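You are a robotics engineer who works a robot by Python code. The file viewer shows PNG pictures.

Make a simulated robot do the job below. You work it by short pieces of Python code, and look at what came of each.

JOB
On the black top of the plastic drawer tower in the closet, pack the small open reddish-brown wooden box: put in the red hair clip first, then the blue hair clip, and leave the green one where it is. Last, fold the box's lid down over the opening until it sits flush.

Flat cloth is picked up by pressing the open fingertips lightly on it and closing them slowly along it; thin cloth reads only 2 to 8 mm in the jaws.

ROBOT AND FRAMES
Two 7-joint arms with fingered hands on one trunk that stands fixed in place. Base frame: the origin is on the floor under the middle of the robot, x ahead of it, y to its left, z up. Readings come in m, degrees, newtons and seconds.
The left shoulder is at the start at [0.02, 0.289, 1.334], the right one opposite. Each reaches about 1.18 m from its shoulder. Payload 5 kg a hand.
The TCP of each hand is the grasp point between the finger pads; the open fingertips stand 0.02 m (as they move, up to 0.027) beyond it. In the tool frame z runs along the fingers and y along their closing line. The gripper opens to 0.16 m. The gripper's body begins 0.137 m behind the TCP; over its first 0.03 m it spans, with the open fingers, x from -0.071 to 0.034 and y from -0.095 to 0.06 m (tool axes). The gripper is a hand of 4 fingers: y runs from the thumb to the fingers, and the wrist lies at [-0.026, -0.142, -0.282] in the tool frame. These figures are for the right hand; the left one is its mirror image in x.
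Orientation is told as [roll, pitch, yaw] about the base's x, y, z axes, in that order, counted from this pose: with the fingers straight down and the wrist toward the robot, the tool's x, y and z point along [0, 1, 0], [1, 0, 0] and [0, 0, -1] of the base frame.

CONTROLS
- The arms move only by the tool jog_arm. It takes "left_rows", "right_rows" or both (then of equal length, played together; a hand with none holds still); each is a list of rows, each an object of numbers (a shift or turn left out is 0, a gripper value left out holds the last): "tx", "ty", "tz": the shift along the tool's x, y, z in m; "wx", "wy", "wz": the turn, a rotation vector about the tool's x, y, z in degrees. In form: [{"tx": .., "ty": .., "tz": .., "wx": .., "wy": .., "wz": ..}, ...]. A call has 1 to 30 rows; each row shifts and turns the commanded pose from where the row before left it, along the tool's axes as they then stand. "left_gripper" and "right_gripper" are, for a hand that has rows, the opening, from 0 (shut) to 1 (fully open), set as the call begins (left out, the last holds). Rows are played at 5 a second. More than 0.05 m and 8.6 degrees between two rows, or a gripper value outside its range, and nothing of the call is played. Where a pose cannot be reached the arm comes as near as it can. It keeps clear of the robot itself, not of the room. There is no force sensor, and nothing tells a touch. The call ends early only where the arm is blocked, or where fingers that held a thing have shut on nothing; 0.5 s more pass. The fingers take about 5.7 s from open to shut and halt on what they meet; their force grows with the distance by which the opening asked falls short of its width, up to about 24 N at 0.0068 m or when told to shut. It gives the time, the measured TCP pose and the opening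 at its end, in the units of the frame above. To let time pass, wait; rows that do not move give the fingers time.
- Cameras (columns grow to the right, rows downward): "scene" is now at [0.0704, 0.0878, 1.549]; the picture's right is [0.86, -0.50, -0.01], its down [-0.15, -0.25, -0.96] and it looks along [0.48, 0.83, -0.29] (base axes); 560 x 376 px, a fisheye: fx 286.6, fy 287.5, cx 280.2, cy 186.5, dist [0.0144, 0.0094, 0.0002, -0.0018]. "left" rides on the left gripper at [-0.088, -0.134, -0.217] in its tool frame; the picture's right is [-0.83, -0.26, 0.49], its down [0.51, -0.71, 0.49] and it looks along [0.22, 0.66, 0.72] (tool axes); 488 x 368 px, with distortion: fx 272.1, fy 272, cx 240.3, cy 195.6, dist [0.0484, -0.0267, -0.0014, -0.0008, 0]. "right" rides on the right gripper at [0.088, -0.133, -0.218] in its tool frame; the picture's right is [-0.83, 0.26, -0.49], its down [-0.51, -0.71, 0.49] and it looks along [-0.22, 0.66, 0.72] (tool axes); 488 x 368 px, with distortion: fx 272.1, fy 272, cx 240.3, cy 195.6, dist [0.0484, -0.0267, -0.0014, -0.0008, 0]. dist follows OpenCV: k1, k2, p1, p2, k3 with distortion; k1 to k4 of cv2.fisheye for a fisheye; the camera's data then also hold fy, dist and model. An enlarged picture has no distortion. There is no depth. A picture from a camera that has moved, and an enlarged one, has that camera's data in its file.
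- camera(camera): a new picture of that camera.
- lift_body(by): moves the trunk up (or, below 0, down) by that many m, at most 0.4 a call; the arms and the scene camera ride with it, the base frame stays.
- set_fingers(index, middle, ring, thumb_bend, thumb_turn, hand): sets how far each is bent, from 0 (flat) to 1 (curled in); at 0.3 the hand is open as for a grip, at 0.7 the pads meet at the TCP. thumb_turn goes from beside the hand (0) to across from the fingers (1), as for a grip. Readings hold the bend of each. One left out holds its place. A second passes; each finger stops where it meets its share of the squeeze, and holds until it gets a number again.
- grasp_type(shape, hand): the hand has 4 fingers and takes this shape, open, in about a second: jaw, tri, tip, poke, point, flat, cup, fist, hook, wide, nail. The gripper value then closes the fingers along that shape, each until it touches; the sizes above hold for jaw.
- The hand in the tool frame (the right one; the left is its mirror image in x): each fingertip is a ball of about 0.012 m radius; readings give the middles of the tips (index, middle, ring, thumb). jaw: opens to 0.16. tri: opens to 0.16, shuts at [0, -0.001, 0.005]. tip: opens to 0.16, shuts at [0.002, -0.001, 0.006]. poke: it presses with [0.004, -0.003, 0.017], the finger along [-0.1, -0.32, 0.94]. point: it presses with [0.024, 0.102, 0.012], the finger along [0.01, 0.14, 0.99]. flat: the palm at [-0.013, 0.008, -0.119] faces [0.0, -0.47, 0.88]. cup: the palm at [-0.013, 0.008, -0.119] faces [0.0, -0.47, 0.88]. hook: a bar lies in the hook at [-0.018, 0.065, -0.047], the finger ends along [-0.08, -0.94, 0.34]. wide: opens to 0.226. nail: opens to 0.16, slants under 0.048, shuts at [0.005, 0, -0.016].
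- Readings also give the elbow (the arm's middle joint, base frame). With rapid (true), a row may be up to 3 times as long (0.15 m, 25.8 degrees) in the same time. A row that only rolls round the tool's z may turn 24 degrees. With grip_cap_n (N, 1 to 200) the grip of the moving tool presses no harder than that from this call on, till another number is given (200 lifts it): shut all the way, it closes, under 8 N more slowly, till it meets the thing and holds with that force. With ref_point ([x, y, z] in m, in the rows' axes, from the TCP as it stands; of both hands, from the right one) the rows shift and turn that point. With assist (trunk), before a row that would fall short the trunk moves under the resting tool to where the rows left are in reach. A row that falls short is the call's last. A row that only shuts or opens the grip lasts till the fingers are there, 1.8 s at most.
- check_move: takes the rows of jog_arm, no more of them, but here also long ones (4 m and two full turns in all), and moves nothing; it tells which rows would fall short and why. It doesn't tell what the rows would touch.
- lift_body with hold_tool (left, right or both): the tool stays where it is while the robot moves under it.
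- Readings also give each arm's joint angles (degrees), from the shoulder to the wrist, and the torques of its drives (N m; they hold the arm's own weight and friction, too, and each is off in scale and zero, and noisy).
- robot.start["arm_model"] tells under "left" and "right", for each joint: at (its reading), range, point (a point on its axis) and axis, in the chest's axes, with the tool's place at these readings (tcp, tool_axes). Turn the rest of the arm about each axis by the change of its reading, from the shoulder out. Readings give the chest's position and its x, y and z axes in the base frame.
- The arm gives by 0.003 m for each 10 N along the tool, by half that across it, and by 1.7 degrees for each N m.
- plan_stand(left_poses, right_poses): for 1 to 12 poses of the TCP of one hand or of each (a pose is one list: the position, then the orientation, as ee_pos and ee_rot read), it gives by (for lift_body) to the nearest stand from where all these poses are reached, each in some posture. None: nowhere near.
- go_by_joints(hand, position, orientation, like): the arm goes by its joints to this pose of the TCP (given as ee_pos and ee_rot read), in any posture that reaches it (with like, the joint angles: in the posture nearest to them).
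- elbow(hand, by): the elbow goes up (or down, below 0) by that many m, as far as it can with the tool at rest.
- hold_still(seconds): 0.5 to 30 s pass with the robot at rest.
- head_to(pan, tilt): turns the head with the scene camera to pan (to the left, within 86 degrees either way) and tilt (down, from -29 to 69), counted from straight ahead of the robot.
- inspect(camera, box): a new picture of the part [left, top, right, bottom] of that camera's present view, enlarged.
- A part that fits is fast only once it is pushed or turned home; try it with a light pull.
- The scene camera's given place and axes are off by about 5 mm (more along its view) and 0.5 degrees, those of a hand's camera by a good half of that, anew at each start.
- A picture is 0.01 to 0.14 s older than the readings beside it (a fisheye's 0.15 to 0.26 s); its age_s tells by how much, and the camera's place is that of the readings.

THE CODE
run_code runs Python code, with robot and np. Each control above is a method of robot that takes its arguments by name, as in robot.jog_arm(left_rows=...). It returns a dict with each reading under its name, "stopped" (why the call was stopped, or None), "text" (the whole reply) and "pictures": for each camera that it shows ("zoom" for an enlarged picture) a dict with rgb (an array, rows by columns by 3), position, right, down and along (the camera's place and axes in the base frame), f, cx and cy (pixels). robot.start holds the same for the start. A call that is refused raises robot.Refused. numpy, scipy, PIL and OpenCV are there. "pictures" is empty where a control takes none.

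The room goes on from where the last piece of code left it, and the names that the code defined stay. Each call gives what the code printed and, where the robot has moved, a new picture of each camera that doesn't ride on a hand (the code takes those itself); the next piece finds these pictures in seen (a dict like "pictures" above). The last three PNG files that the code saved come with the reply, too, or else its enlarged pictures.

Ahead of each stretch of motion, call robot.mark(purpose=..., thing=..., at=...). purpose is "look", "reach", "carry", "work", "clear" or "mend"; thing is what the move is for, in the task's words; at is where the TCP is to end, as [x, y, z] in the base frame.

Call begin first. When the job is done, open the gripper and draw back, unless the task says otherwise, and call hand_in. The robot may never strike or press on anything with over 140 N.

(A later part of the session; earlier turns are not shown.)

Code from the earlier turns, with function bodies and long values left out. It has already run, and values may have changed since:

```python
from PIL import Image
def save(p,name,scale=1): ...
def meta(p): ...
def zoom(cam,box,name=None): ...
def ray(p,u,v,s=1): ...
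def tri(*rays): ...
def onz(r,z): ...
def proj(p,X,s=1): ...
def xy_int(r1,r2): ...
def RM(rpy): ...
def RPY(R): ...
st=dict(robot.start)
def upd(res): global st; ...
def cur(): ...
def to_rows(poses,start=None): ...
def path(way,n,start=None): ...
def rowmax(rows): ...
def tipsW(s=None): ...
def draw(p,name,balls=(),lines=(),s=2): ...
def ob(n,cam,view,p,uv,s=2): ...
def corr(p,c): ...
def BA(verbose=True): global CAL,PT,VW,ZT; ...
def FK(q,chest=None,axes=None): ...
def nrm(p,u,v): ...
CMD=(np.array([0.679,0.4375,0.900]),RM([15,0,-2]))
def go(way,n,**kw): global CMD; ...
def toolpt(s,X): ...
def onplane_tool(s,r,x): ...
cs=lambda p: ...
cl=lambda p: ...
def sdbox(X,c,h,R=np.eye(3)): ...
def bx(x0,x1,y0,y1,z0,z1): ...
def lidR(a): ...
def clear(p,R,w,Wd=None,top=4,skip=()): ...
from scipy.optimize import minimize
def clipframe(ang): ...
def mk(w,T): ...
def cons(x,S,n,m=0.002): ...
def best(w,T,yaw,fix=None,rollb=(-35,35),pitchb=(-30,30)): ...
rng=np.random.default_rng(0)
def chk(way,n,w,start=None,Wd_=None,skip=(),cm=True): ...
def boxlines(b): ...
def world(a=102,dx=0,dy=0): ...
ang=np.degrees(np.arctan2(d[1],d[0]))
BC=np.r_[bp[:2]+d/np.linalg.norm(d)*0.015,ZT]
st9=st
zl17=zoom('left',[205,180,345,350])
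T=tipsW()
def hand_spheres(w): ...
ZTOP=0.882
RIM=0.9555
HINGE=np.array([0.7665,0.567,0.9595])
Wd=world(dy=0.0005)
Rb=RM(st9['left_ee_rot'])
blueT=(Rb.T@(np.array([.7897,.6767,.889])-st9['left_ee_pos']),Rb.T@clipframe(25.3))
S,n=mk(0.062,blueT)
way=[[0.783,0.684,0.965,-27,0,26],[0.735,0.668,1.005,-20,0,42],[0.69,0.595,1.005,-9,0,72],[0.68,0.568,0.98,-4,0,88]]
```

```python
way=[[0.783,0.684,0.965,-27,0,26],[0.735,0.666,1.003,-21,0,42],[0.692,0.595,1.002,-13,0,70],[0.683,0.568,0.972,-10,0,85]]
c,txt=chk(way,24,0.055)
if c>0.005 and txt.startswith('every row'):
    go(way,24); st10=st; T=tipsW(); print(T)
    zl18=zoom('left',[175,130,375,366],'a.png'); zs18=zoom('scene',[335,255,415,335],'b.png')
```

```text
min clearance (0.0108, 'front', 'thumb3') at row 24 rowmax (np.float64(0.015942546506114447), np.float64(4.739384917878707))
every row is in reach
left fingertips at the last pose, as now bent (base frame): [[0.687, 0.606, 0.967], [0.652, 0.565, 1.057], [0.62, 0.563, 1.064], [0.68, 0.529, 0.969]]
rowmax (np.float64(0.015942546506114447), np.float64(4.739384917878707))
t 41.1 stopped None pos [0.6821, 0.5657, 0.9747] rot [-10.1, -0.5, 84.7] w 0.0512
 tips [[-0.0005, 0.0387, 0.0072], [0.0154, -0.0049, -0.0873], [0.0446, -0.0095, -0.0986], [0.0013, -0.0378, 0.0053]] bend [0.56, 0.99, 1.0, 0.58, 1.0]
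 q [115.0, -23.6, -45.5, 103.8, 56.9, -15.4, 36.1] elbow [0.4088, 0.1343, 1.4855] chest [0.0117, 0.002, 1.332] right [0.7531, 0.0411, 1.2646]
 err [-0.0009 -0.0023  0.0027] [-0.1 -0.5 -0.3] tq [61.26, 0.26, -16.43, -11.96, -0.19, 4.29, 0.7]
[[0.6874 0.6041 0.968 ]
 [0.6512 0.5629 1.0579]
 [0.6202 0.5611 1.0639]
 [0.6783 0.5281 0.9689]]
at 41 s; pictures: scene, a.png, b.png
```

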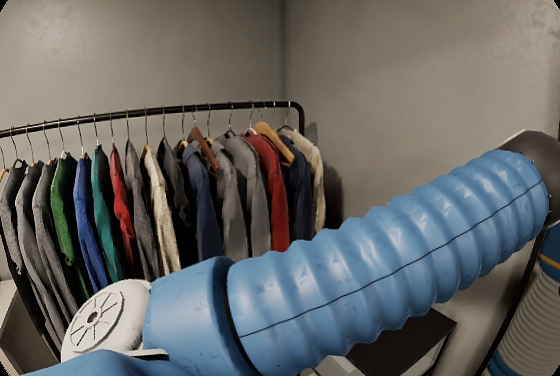

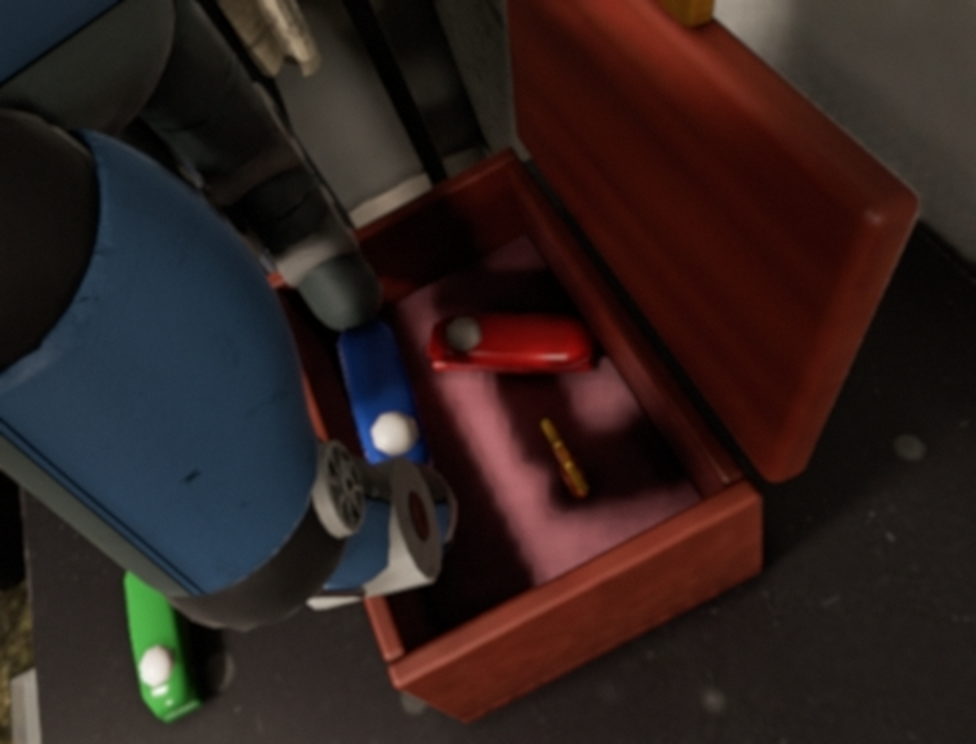

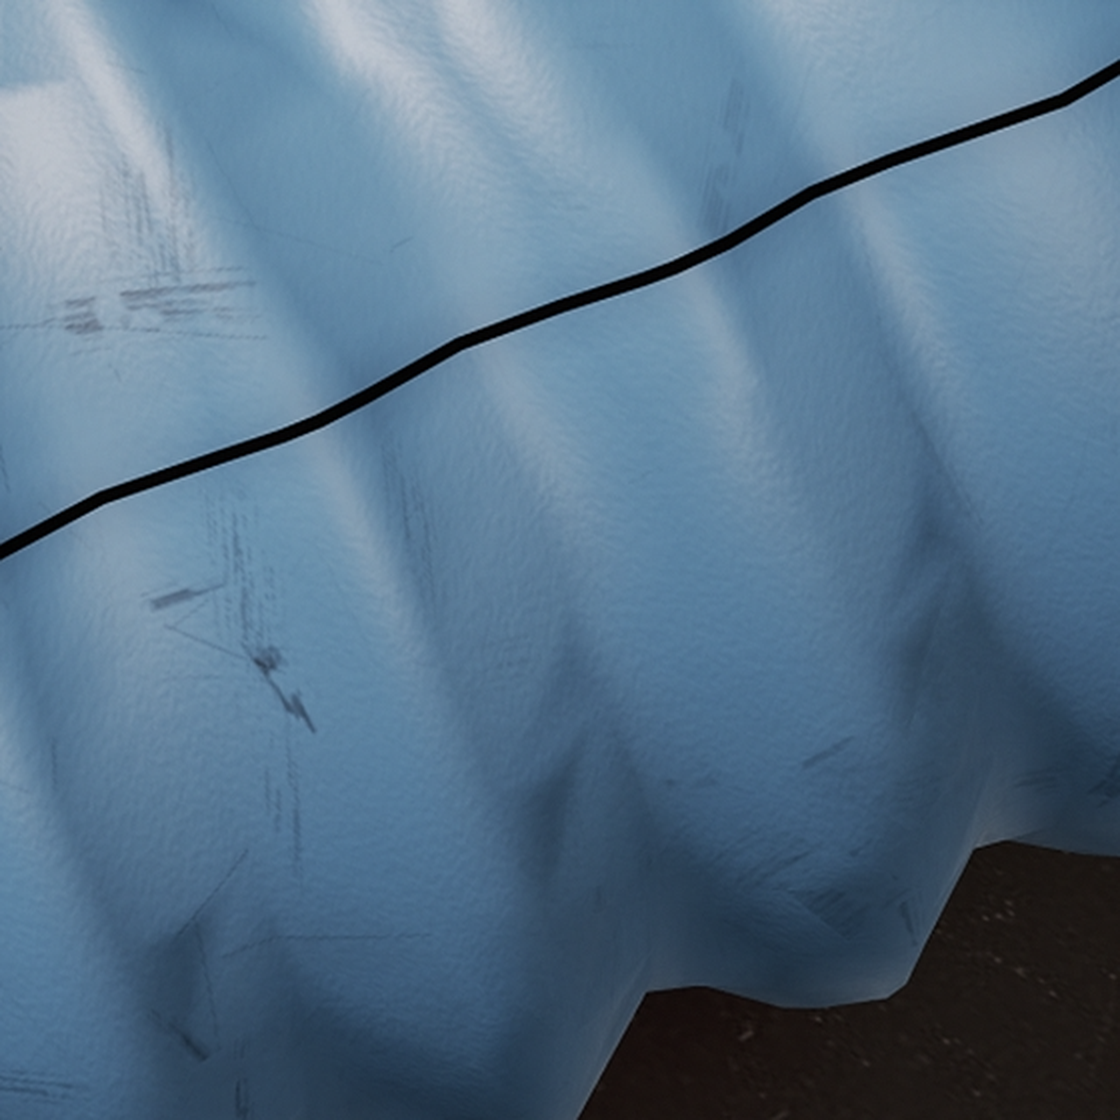

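```python
c18=cl(zl18)
for n,uv,z in [('FRin',(403,657),RIM),('BRin',(727,485),RIM),('BLin',(505,163),RIM),('green',(156,667),.898),('red2',(463,333),.9275),('redend',(428,352),.922),('spot7',(908,447),.8815)]: print(n,onz(ray(c18,*uv,2),z))
print(PT['greenpearl'],PT['spot7'],PT['FRin'],PT['BLin'])
p_,R_,_,_=FK(st['left_joint angles']); print('FK est',p_-[-.0075,-.0026,.0074])
p,R=cur(); S_,N_=hand_spheres(0.054); B=[(p+R@s[:3],s[3]) for s,n_ in zip(S_,N_) if n_ in('thumb3','idx3','thumb2','idx2')][::3]
draw(c18,'a.png',B,sum([boxlines(Wd[k]) for k in('front','back','left','right','lid','red','tab')],[]))
```

```text
FRin [0.6589 0.4981 0.9555]
BRin [0.7572 0.4986 0.9555]
BLin [0.7573 0.6344 0.9555]
green [0.5584 0.5512 0.898 ]
red2 [0.7137 0.5959 0.9275]
redend [0.6988 0.5992 0.922 ]
spot7 [0.8262 0.5047 0.8815]
[0.559  0.5524 0.8972] [0.8267 0.5049 0.8808] [0.6609 0.5005 0.9537] [0.7568 0.6342 0.9543]
FK est [0.6839 0.5653 0.9748]
at 41 s; pictures: a.png
```

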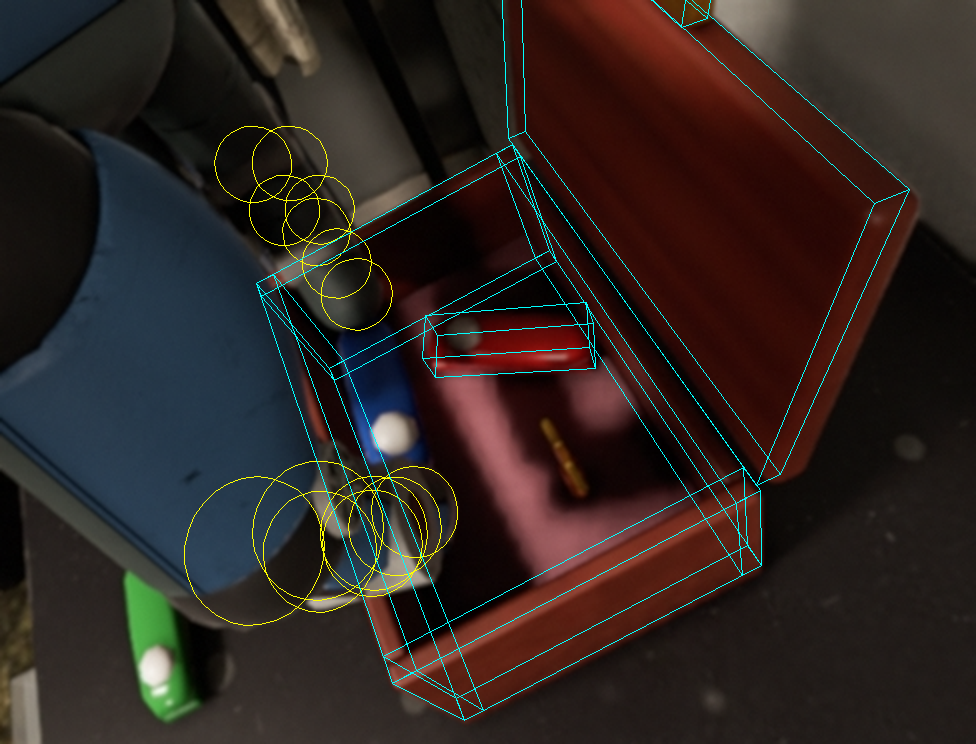

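```python
print(clear([0.683,0.568,0.942],RM([-10,-0.5,84.7]),0.059,Wd,5))
go([[0.683,0.5703,0.9395,-10,0,85]],6); st11=st; T=tipsW(); print(T)
zl19=zoom('left',[175,130,375,366]); draw(cl(zl19),'a.png',[],sum([boxlines(Wd[k]) for k in('back','right')],[]))
c19=cl(zl19)
```

```text
[(0.0003, 'front', 'thumb2'), (0.0013, 'left', 'idx2'), (0.0029, 'right', 'thumb3'), (0.0033, 'red', 'idx3'), (0.0132, 'floor', 'idx3')]
rowmax (np.float64(0.007360956522951697), np.float64(1.5117633119970556e-14))
t 42.7 stopped None pos [0.6822, 0.5693, 0.9424] rot [-10.1, -0.5, 84.5] w 0.0515
 tips [[-0.0005, 0.0387, 0.0072], [0.0154, -0.0049, -0.0873], [0.0446, -0.0095, -0.0986], [0.0003, -0.038, 0.0052]] bend [0.55, 0.99, 1.0, 0.58, 1.0]
 q [113.7, -20.7, -42.2, 102.7, 53.2, -11.2, 39.5] elbow [0.4192, 0.1516, 1.4777] chest [0.0118, 0.0023, 1.3322] right [0.7532, 0.0411, 1.2646]
 err [-0.0008 -0.001   0.0029] [-0.1 -0.5 -0.5] tq [62.46, -1.18, -17.1, -10.71, 0.05, 4.35, 0.87]
[[0.6877 0.6077 0.9357]
 [0.6513 0.5666 1.0256]
 [0.6203 0.5649 1.0316]
 [0.6792 0.5315 0.9369]]
at 43 s; pictures: scene, a.png
```

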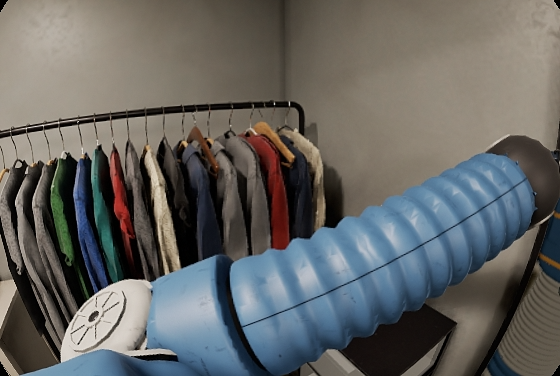

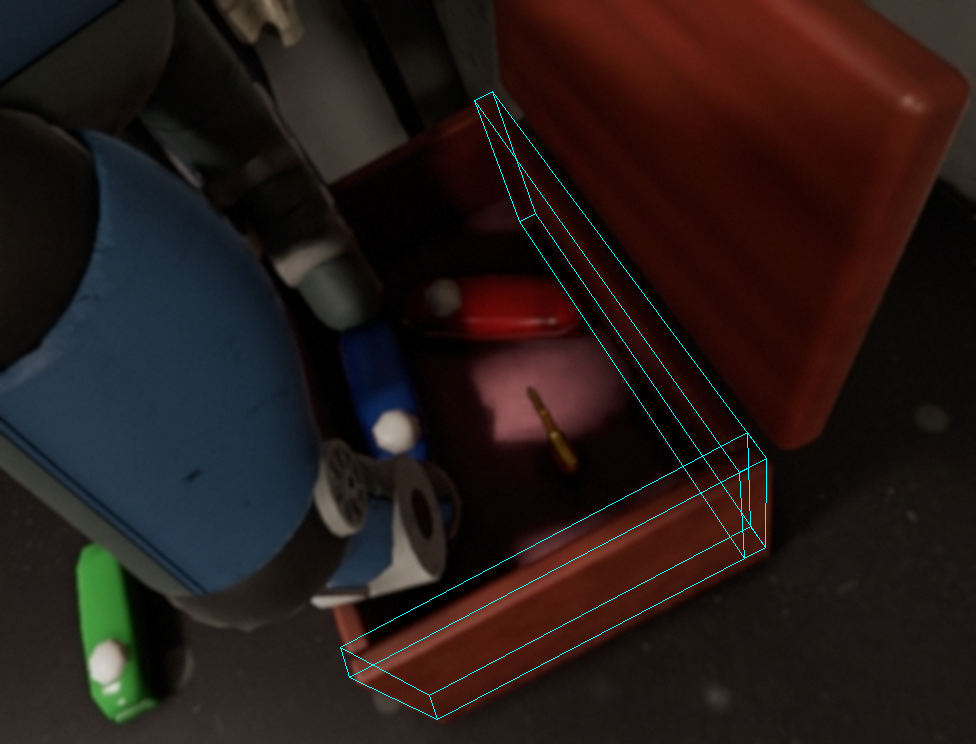

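```python
robot.mark(purpose='clear',thing='blue hair clip',at=[0.685,0.568,1.0])
upd(robot.jog_arm(left_rows=[{}],left_gripper=0.36))
zl20=zoom('left',[175,130,375,366]); g=(255*(zl20['rgb']/255.)**0.6).astype(np.uint8); Image.fromarray(g).resize((976,744),Image.LANCZOS).save('a.png')
```

```text
t 44.0 stopped None pos [0.6824, 0.569, 0.9423] rot [-10.1, -0.5, 84.5] w 0.0548
 tips [[0.0001, 0.0411, 0.0074], [0.0154, -0.0049, -0.0873], [0.0446, -0.0095, -0.0986], [-0.0007, -0.0415, 0.0056]] bend [0.54, 0.99, 1.0, 0.57, 1.0]
 q [113.6, -20.7, -42.3, 102.6, 53.2, -11.2, 39.5] elbow [0.4214, 0.1516, 1.4813] chest [0.0118, 0.0019, 1.3322] right [0.7532, 0.0409, 1.2645]
at 44 s; pictures: scene, a.png
```

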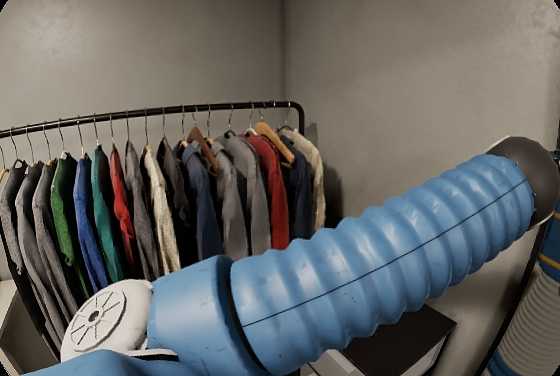

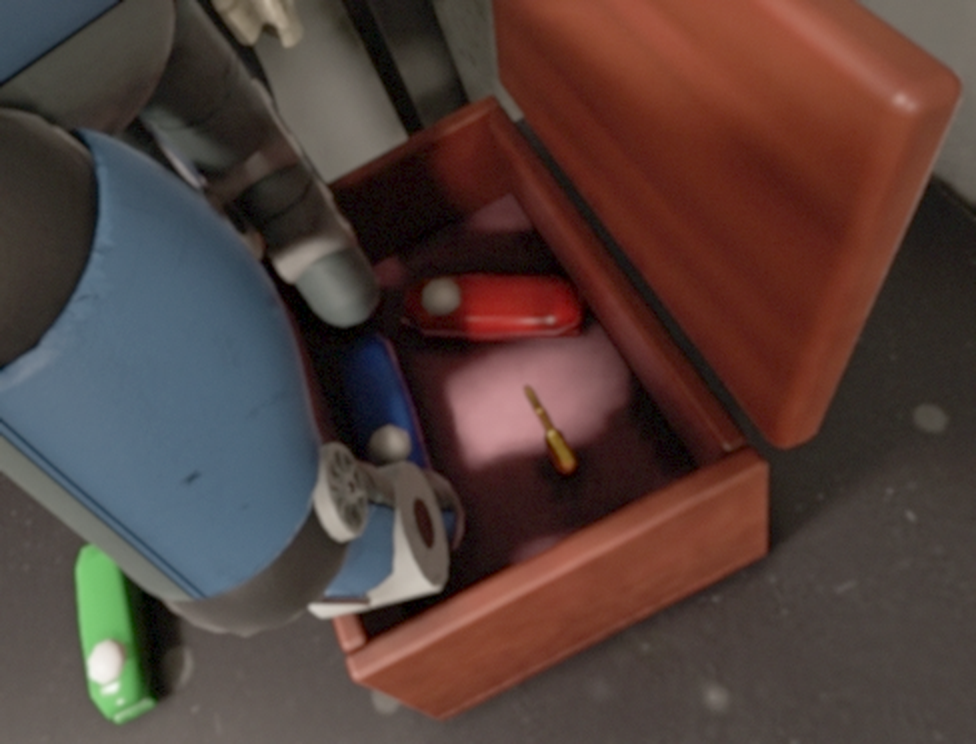

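```python
def sideclear(p,R,w,a):
    Wa=world(a); S,N=hand_spheres(w); X=p+S[:,:3]@R.T
    d=np.minimum(sdbox(X,*Wa['lid']),sdbox(X,*Wa['tab']))-S[:,3]; N=np.array(N)
    return [d[np.char.startswith(N,k)].min() for k in('idx','thumb','mr')]
def lidpose(a,w=0.022):
    th=np.interp(a,[0,102],[-58,-3]); r_=np.interp(a,[0,102],[0.110,0.102]); L=lidR(a); R=RM([0,th,0])
    p=HINGE+L[:,0]*r_-R@np.array([-.001,0,.005])
    for _ in range(4): p=p-L[:,2]*sideclear(p,R,w,a)[0]
    return np.r_[p,0,th,0]
for a in (102,90,75,60,45,30,15,5,0):
    x=lidpose(a); print(a,x,np.round(sideclear(x[:3],RM(x[3:]),0.022,a),4),clear(x[:3],RM(x[3:]),0.022,world(a),3,skip=('lid','tab')))
way=[[0.684,0.570,0.99,-9,0,83],[0.695,0.569,1.075,-4,-2,48],[0.75,0.568,1.124,0,-3,10],[0.793,0.568,1.108,0,-3,0]]
ps=path(way,22,CMD); print([clear(p,R,0.06,Wd)[0] for p,R in ps][3:])
print(robot.check_move(left_rows=to_rows(ps+[(lidpose(a)[:3],RM(lidpose(a)[3:])) for a in (102,80,60,40,20,0)]+[(np.array([0.55,0.567,1.03]),RM([0,-45,0]))],CMD))['text'])
```

```text
102 [ 0.7817  0.568   1.0655  0.     -3.      0.    ] [0.     0.0118 0.0317] [(0.0513, 'wall', 'idx2'), (0.0928, 'back', 'thumb3'), (0.1029, 'star', 'thumb3')]
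90 [ 0.7595  0.568   1.0674  0.     -9.4706  0.    ] [-0.      0.0125  0.0322] [(0.0798, 'wall', 'idx2'), (0.0939, 'back', 'thumb3'), (0.098, 'star', 'thumb3')]
75 [  0.7319   0.568    1.0632   0.     -17.5588   0.    ] [0.     0.0128 0.0326] [(0.0908, 'star', 'thumb3'), (0.0949, 'back', 'thumb3'), (0.0979, 'front', 'thumb3')]
60 [  0.7063   0.568    1.0521   0.     -25.6471   0.    ] [0.     0.0125 0.0329] [(0.0758, 'front', 'thumb3'), (0.0828, 'star', 'thumb3'), (0.0924, 'back', 'idx3')]
45 [  0.6844   0.568    1.0349   0.     -33.7353   0.    ] [0.     0.0117 0.0337] [(0.0523, 'front', 'thumb3'), (0.0758, 'star', 'thumb3'), (0.0791, 'left', 'thumb3')]
30 [  0.6675   0.568    1.0128   0.     -41.8235   0.    ] [-0.      0.0105  0.0348] [(0.0277, 'front', 'thumb3'), (0.0641, 'left', 'thumb3'), (0.0667, 'right', 'thumb3')]
15 [  0.6566   0.568    0.9871   0.     -49.9118   0.    ] [-0.      0.0083  0.0365] [(0.0029, 'front', 'thumb3'), (0.0398, 'key', 'thumb3'), (0.0456, 'floor', 'thumb3')]
5 [  0.6529   0.568    0.9689   0.     -55.3039   0.    ] [0.     0.0063 0.0379] [(-0.0017, 'front', 'thumb3'), (0.0206, 'key', 'thumb3'), (0.0281, 'floor', 'thumb3')]
0 [  0.6523   0.568    0.9596   0.     -58.       0.    ] [-0.      0.0052  0.0387] [(-0.002, 'front', 'thumb3'), (0.0109, 'key', 'thumb3'), (0.0193, 'floor', 'thumb3')]
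[(0.0116, 'front', 'thumb3'), (0.0212, 'front', 'thumb3'), (0.0331, 'front', 'thumb3'), (0.0463, 'front', 'thumb3'), (0.0594, 'lid', 'idx2'), (0.0546, 'lid', 'idx2'), (0.0491, 'lid', 'idx2'), (0.0456, 'lid', 'idx2'), (0.0411, 'tab', 'idx2'), (0.036, 'tab', 'idx3'), (0.0283, 'tab', 'idx3'), (0.0245, 'tab', 'idx3'), (0.0239, 'tab', 'idx3'), (0.0243, 'tab', 'idx3'), (0.0244, 'tab', 'idx3'), (0.0247, 'tab', 'idx3'), (0.0269, 'tab', 'idx3'), (0.0298, 'tab', 'idx3'), (0.0281, 'wall', 'idx2')]
every row is in reach
left fingertips at the last pose, as now bent (base frame): [[0.584, 0.566, 1.056], [0.484, 0.581, 1.089], [0.473, 0.611, 1.095], [0.524, 0.567, 0.999]]
at 44 s; pictures: scene
```

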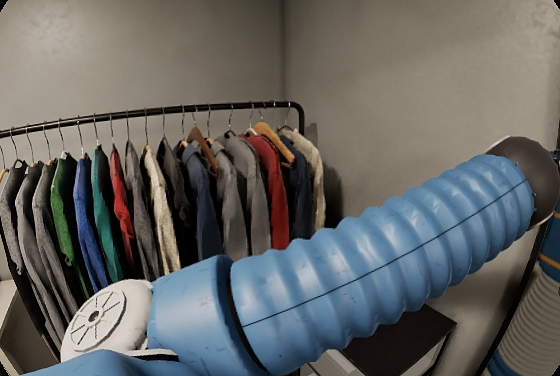

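```python
robot.mark(purpose='reach',thing="the box's lid",at=[0.788,0.567,1.066])
way=[[0.684,0.570,0.99,-9,0,83],[0.695,0.569,1.07,-4,-2,48],[0.75,0.568,1.118,0,-3,10],[0.792,0.568,1.10,0,-3,0]]
ps=path(way,22,CMD); print(min([clear(p,R,0.06,Wd)[0] for p,R in ps][4:]))
go(way,22); st12=st; T=tipsW()
zl21=zoom('left',[175,130,375,366]); draw(cl(zl21),'a.png',[(T[0],.012),(T[3],.012)],sum([boxlines(Wd[k]) for k in('lid','tab')],[]))
zs21=zoom('scene',[325,235,425,335]); draw(cs(zs21),'b.png',[(T[0],.012),(T[3],.012)],sum([boxlines(Wd[k]) for k in('lid','tab','key')],[]))
```

```text
(0.0181, 'tab', 'idx3')
rowmax (np.float64(0.014936469498534544), np.float64(8.121851920507789))
t 49.1 stopped None pos [0.7901, 0.5657, 1.1032] rot [0.3, -2.9, -0.2] w 0.0561
 tips [[0.0001, 0.0418, 0.0066], [0.016, -0.0064, -0.0742], [0.0442, -0.0112, -0.0871], [0.0, -0.0416, 0.0058]] bend [0.54, 0.93, 0.95, 0.56, 1.0]
 q [141.9, 31.6, -4.9, 86.5, -6.3, -13.3, -26.3] elbow [0.2802, 0.5266, 1.6117] chest [0.0116, 0.003, 1.3329] right [0.7532, 0.0409, 1.2647]
 err [-0.0019 -0.0023  0.0032] [ 0.3  0.1 -0.2] tq [60.16, -14.46, 6.36, -28.48, 0.84, 3.89, 0.73]
at 49 s; pictures: scene, a.png, b.png
```

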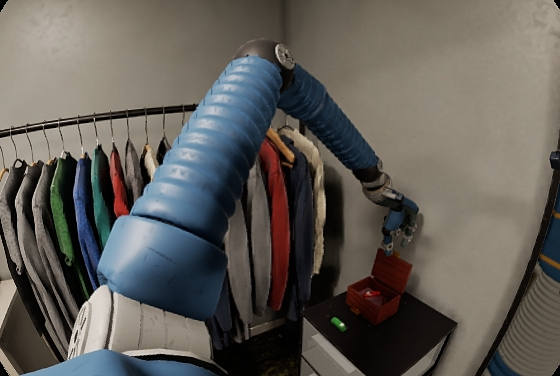

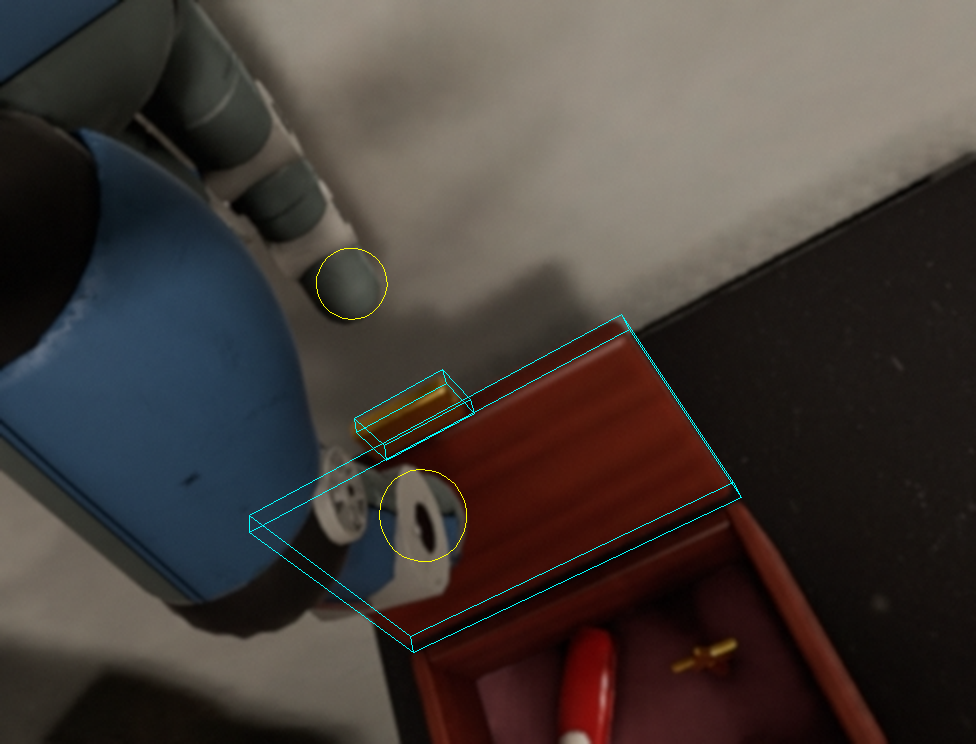

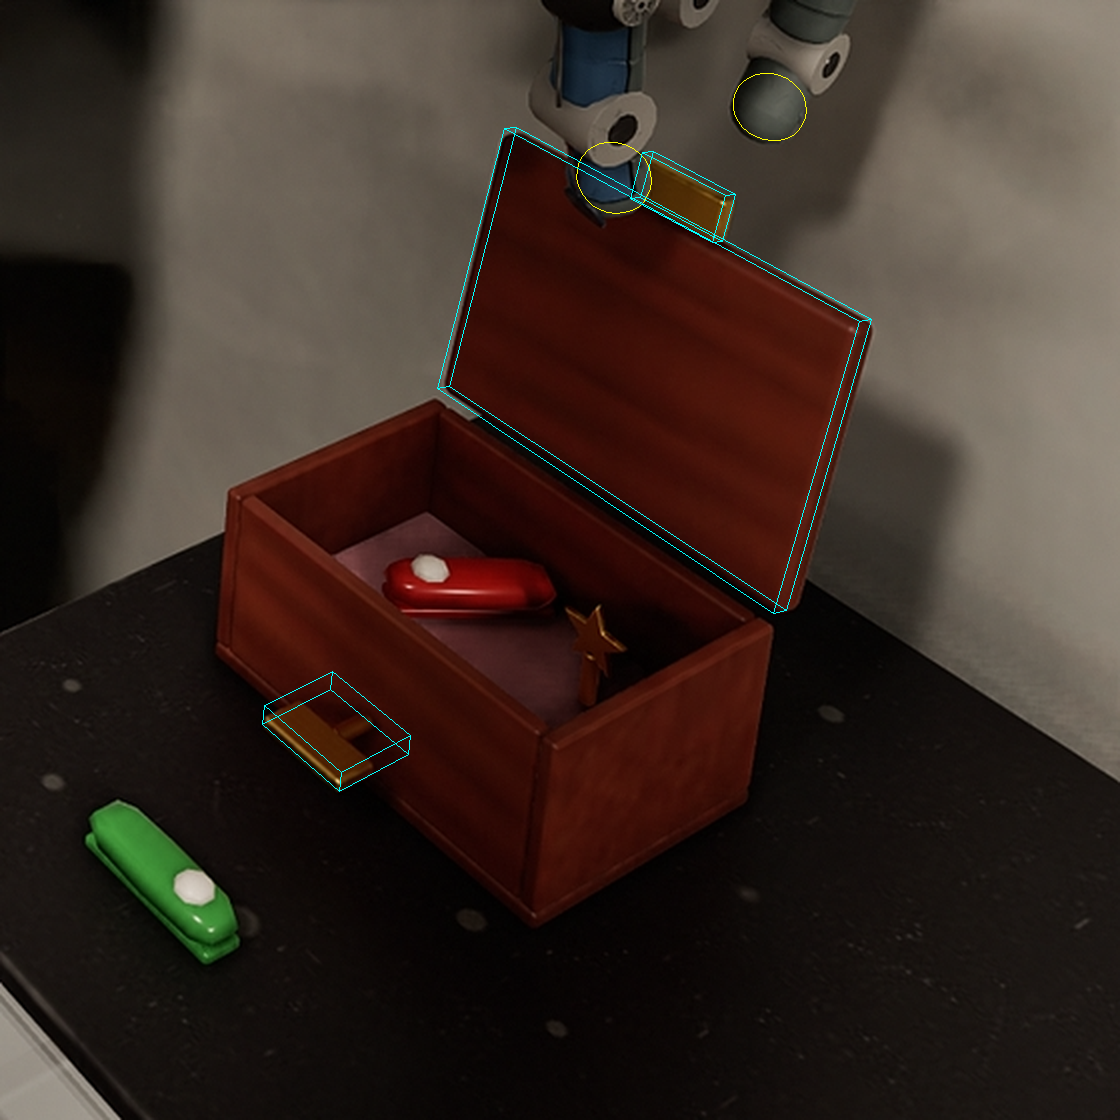

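```python
def bright(p,name,g=0.6):
    a=(255*(p['rgb']/255.)**g).astype(np.uint8); Image.fromarray(a).resize((a.shape[1]*2,a.shape[0]*2),Image.LANCZOS).save(name)
l22=robot.camera(camera='left')['pictures']['left']; bright(l22,'a.png'); print(proj(cl(l22),[[0.684,0.568,0.925]],2))
zs22=zoom('scene',[350,280,395,320]); bright(zs22,'b.png')
zs23=zoom('scene',[385,245,420,300]); bright(zs23,'c.png',0.8)
```

```text
[[677.4213 778.7095]]
at 49 s; pictures: a.png, b.png, c.png
```

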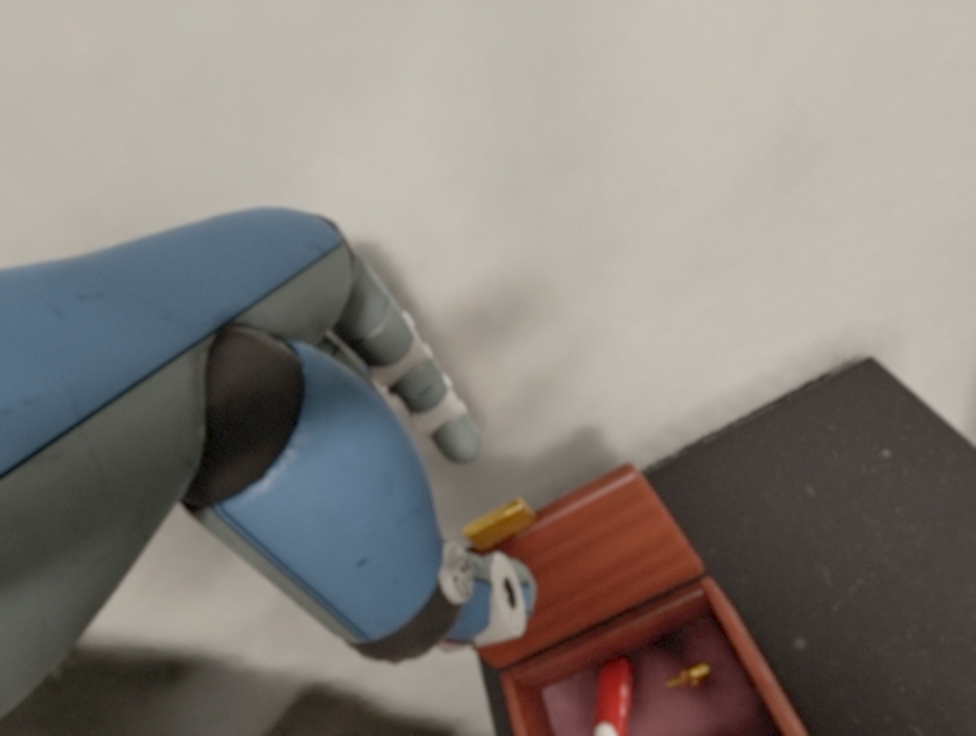

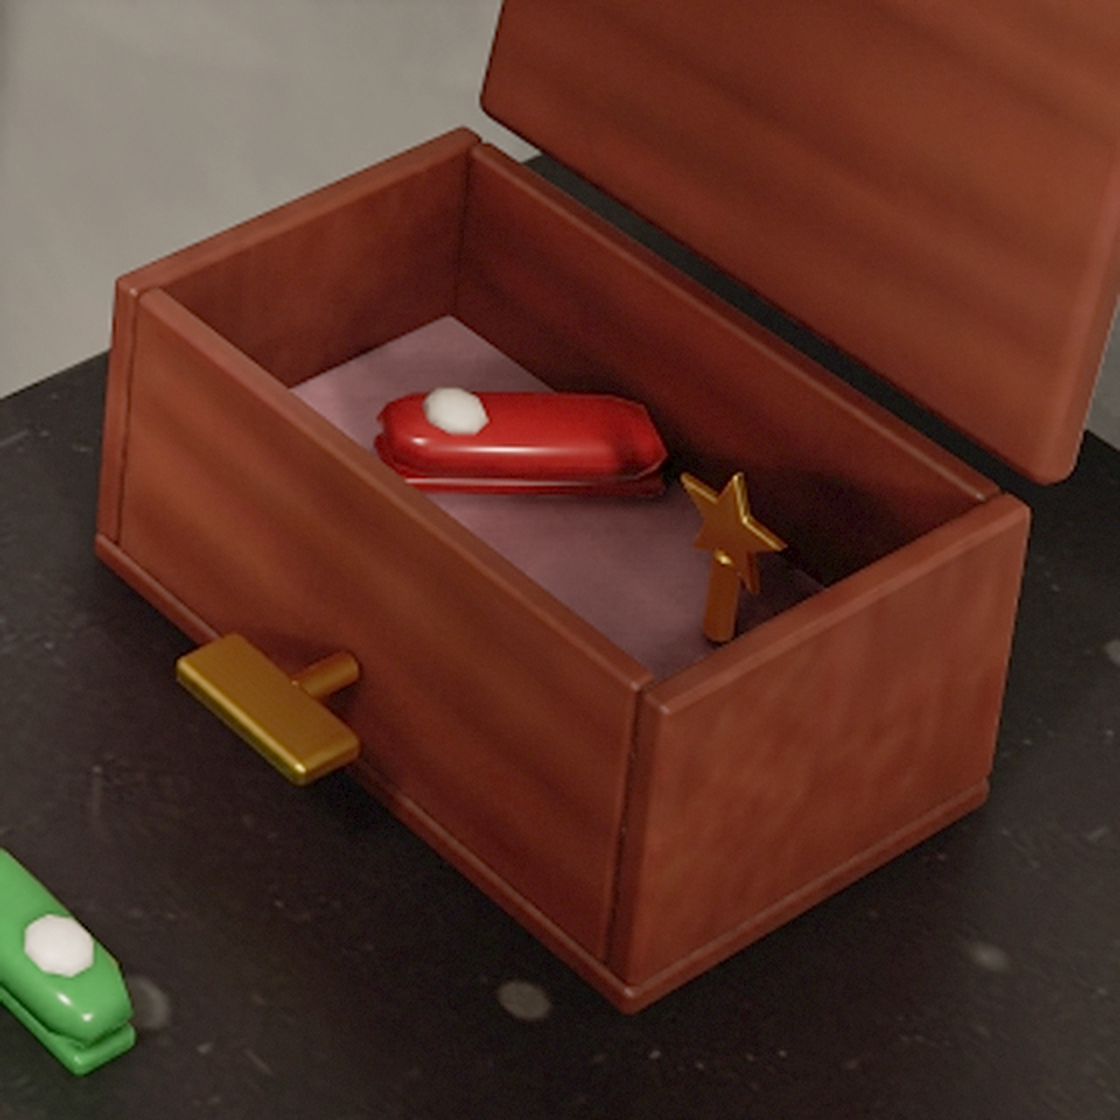

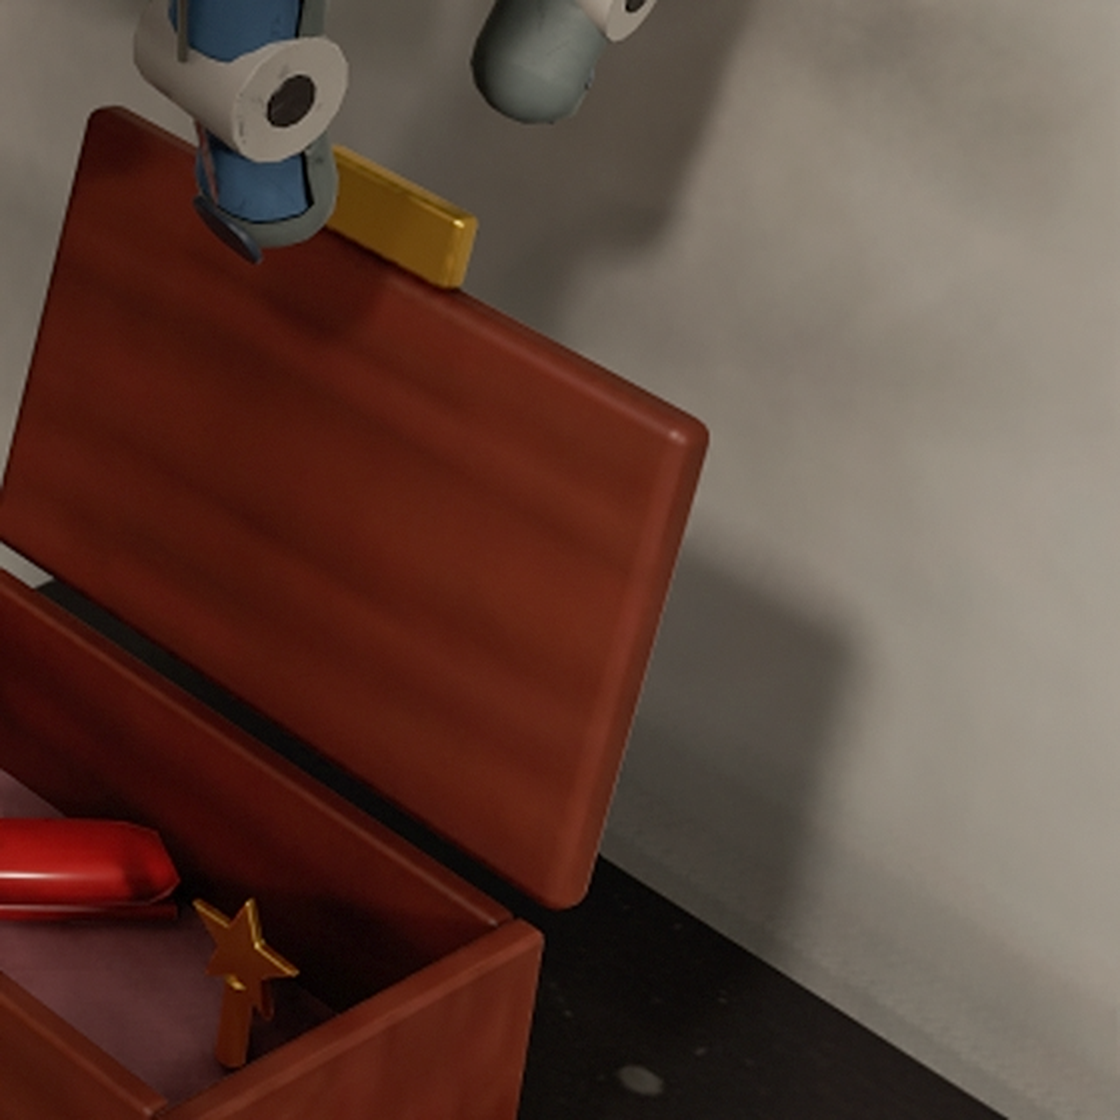

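```python
_w=world
def world(a=102,dx=0,dy=0):
    D=_w(a,dx,dy); c,h,R=D['lid']; D['lid']=(c+R[:,2]*.001,np.array([.0548,.0735,.0045]),R); return D
OFF=np.array([0.001,0.0015,-0.0025,0,0,0])
def lidpose(a,w=0.019):
    th=np.interp(a,[0,102],[-58,-3]); r_=np.interp(a,[0,20,102],[0.118,0.117,0.102]); L=lidR(a); R=RM([0,th,0])
    p=HINGE+L[:,0]*r_-R@np.array([-.001,0,.005])
    for _ in range(4): p=p-L[:,2]*sideclear(p,R,w,a)[0]
    return np.r_[p,0,th,0]
for a in (102,70,30,15,5,0):
    x=lidpose(a); print(a,x,np.round(sideclear(x[:3],RM(x[3:]),0.019,a),4),clear(x[:3],RM(x[3:]),0.019,world(a),2,skip=('lid','tab')))
go([np.array([0.790,0.568,1.066,0,-3,0])+OFF],8,left_gripper=0.10)
if st['stopped'] is None and st['left_gripper_width']<0.026:
    robot.mark(purpose='work',thing="the box's lid",at=[0.644,0.568,0.961])
    go([lidpose(a)+OFF for a in (96,88,80,70)],8); T=tipsW()
    zl24=zoom('left',[195,160,395,367]); bright(zl24,'a.png')
    zs24=zoom('scene',[325,235,425,335]); draw(cs(zs24),'b.png',[(T[0],.012),(T[3],.012)],sum([boxlines(world(70)[k]) for k in('lid','tab','right')],[]))
```

```text
102 [ 0.785   0.568   1.0648  0.     -3.      0.    ] [0.     0.0067 0.0312] [(0.0485, 'wall', 'idx1'), (0.0922, 'back', 'thumb3')]
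70 [  0.7251   0.568    1.0645   0.     -20.2549   0.    ] [0.     0.0076 0.0363] [(0.0923, 'star', 'thumb3'), (0.0968, 'front', 'thumb3')]
30 [  0.6626   0.568    1.0194   0.     -41.8235   0.    ] [0.     0.0055 0.043 ] [(0.0356, 'front', 'thumb3'), (0.0686, 'left', 'thumb3')]
15 [  0.6493   0.568    0.9925   0.     -49.9118   0.    ] [-0.      0.0034  0.0455] [(0.012, 'front', 'thumb3'), (0.0465, 'key', 'thumb3')]
5 [  0.6451   0.568    0.9728   0.     -55.3039   0.    ] [-0.      0.002   0.0465] [(0.0051, 'front', 'thumb3'), (0.026, 'key', 'thumb3')]
0 [  0.6443   0.568    0.9628   0.     -58.       0.    ] [-0.      0.0014  0.047 ] [(0.005, 'front', 'thumb3'), (0.0156, 'key', 'thumb3')]
rowmax (np.float64(0.006281084808151371), np.float64(8.343245478325466e-15))
t 51.2 stopped None pos [0.7899, 0.5681, 1.0651] rot [0.4, -3.2, -0.1] w 0.0182
 tips [[-0.0027, 0.0213, 0.0069], [0.0165, -0.0049, -0.073], [0.0442, -0.0112, -0.0871], [0.0002, -0.0222, 0.0034]] bend [0.65, 0.93, 0.95, 0.65, 1.0]
 q [138.9, 33.2, -3.7, 86.9, -6.8, -9.9, -27.3] elbow [0.2913, 0.5348, 1.5919] chest [0.0115, 0.0031, 1.3329] right [0.7532, 0.0411, 1.2646]
 err [-0.0011 -0.0014  0.0016] [ 0.4 -0.2 -0.1] tq [60.66, -14.75, 5.15, -26.5, 0.78, 4.25, 0.85]
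rowmax (np.float64(0.011081736193462586), np.float64(3.2461048739246245))
t 53.5 stopped None pos [0.7268, 0.569, 1.063] rot [0.5, -20.3, -0.4] w 0.0191
 tips [[-0.0031, 0.0195, 0.0059], [0.0165, -0.0049, -0.073], [0.0442, -0.0112, -0.0871], [0.0002, -0.0222, 0.0034]] bend [0.66, 0.93, 0.95, 0.65, 1.0]
 q [151.7, 49.6, -7.8, 109.3, -16.0, 17.5, -35.3] elbow [0.1886, 0.6352, 1.5718] chest [0.0103, 0.0044, 1.3336] right [0.7535, 0.0408, 1.2643]
 err [ 0.0007 -0.0005  0.001 ] [ 0.5    -0.0451 -0.4   ] tq [46.94, -19.13, 10.43, -17.73, -0.93, 4.61, 0.91]
at 53 s; pictures: scene, a.png, b.png
```

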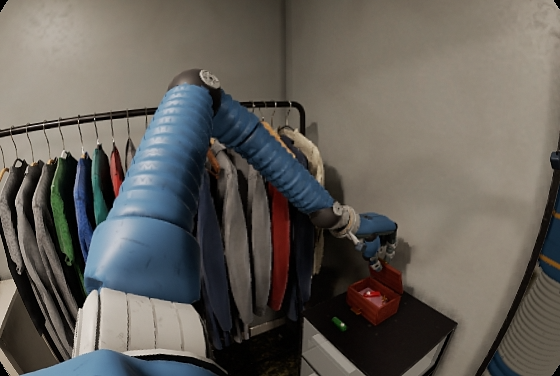

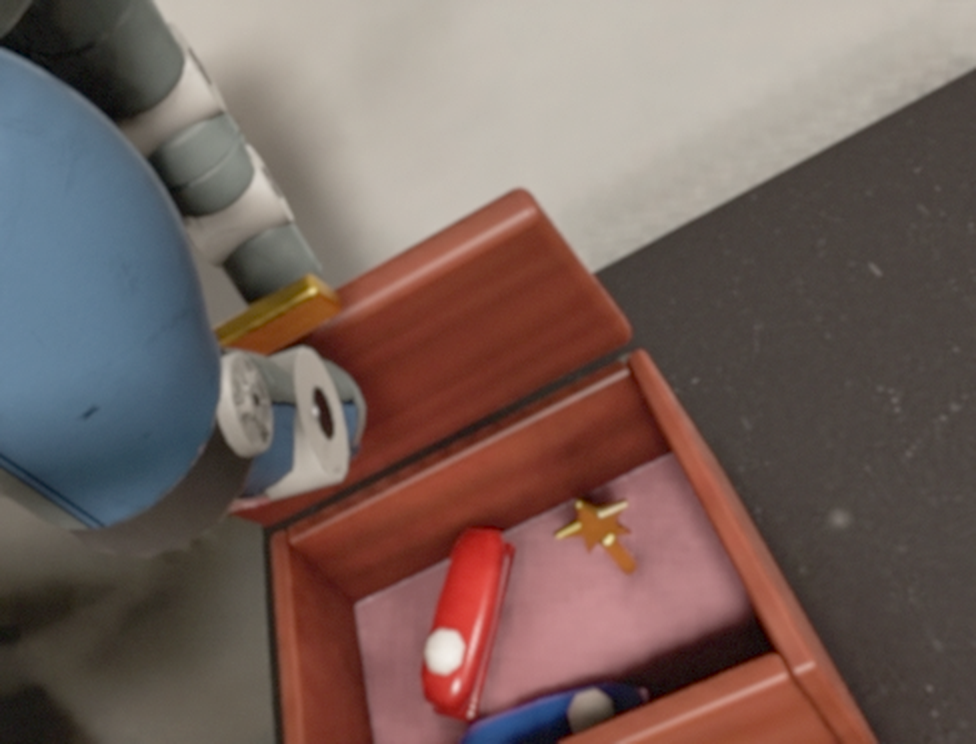

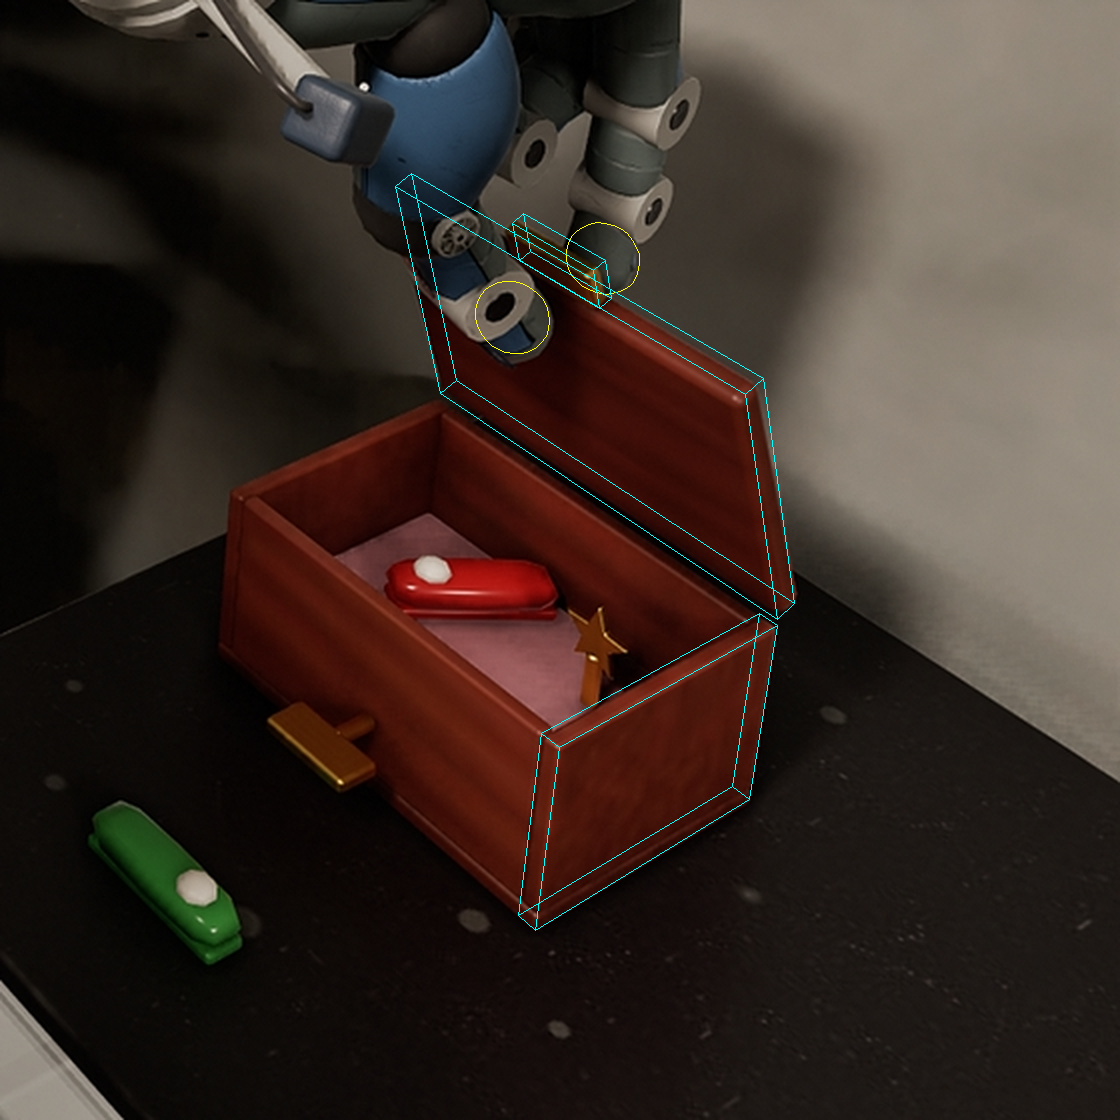

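```python
OFF=np.array([0.000,0.001,-0.0015,0,0,0])
way=[lidpose(a)+OFF for a in (60,50,40,30,20,12,4)]
print(robot.check_move(left_rows=to_rows(path(way,14,CMD),CMD))['text'])
go(way,14); T=tipsW(); print(T)
zl25=zoom('left',[195,140,395,350]); bright(zl25,'a.png')
zs25=zoom('scene',[325,255,415,345]); draw(cs(zs25),'b.png',[(T[0],.012),(T[3],.012)],sum([boxlines(world(4)[k]) for k in('right',)],[]))
```

```text
every row is in reach
left fingertips at the last pose, as now bent (base frame): [[0.66, 0.565, 0.984], [0.581, 0.585, 1.008], [0.566, 0.614, 1.011], [0.635, 0.569, 0.951]]
rowmax (np.float64(0.013099192136055635), np.float64(3.5511617395897006))
t 56.9 stopped None pos [0.6441, 0.5676, 0.9719] rot [0.2, -56.0, -0.6] w 0.0174
 tips [[-0.0026, 0.0177, 0.0066], [0.016, -0.0061, -0.077], [0.045, -0.0103, -0.0895], [0.0001, -0.0216, 0.0037]] bend [0.66, 0.94, 0.97, 0.66, 1.0]
 q [148.6, 101.0, -7.0, 112.7, -74.5, 42.7, -35.8] elbow [0.0032, 0.7275, 1.2398] chest [0.0091, 0.005, 1.333] right [0.7533, 0.0411, 1.2644]
 err [-0.0008 -0.0014  0.0026] [ 0.2    -0.1569 -0.6   ] tq [28.39, -22.73, 14.91, 11.53, -2.28, 5.0, 1.08]
[[0.6594 0.5649 0.9829]
 [0.577  0.584  1.0099]
 [0.5645 0.6131 1.0135]
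 [0.6351 0.5678 0.9519]]
at 57 s; pictures: scene, a.png, b.png
```

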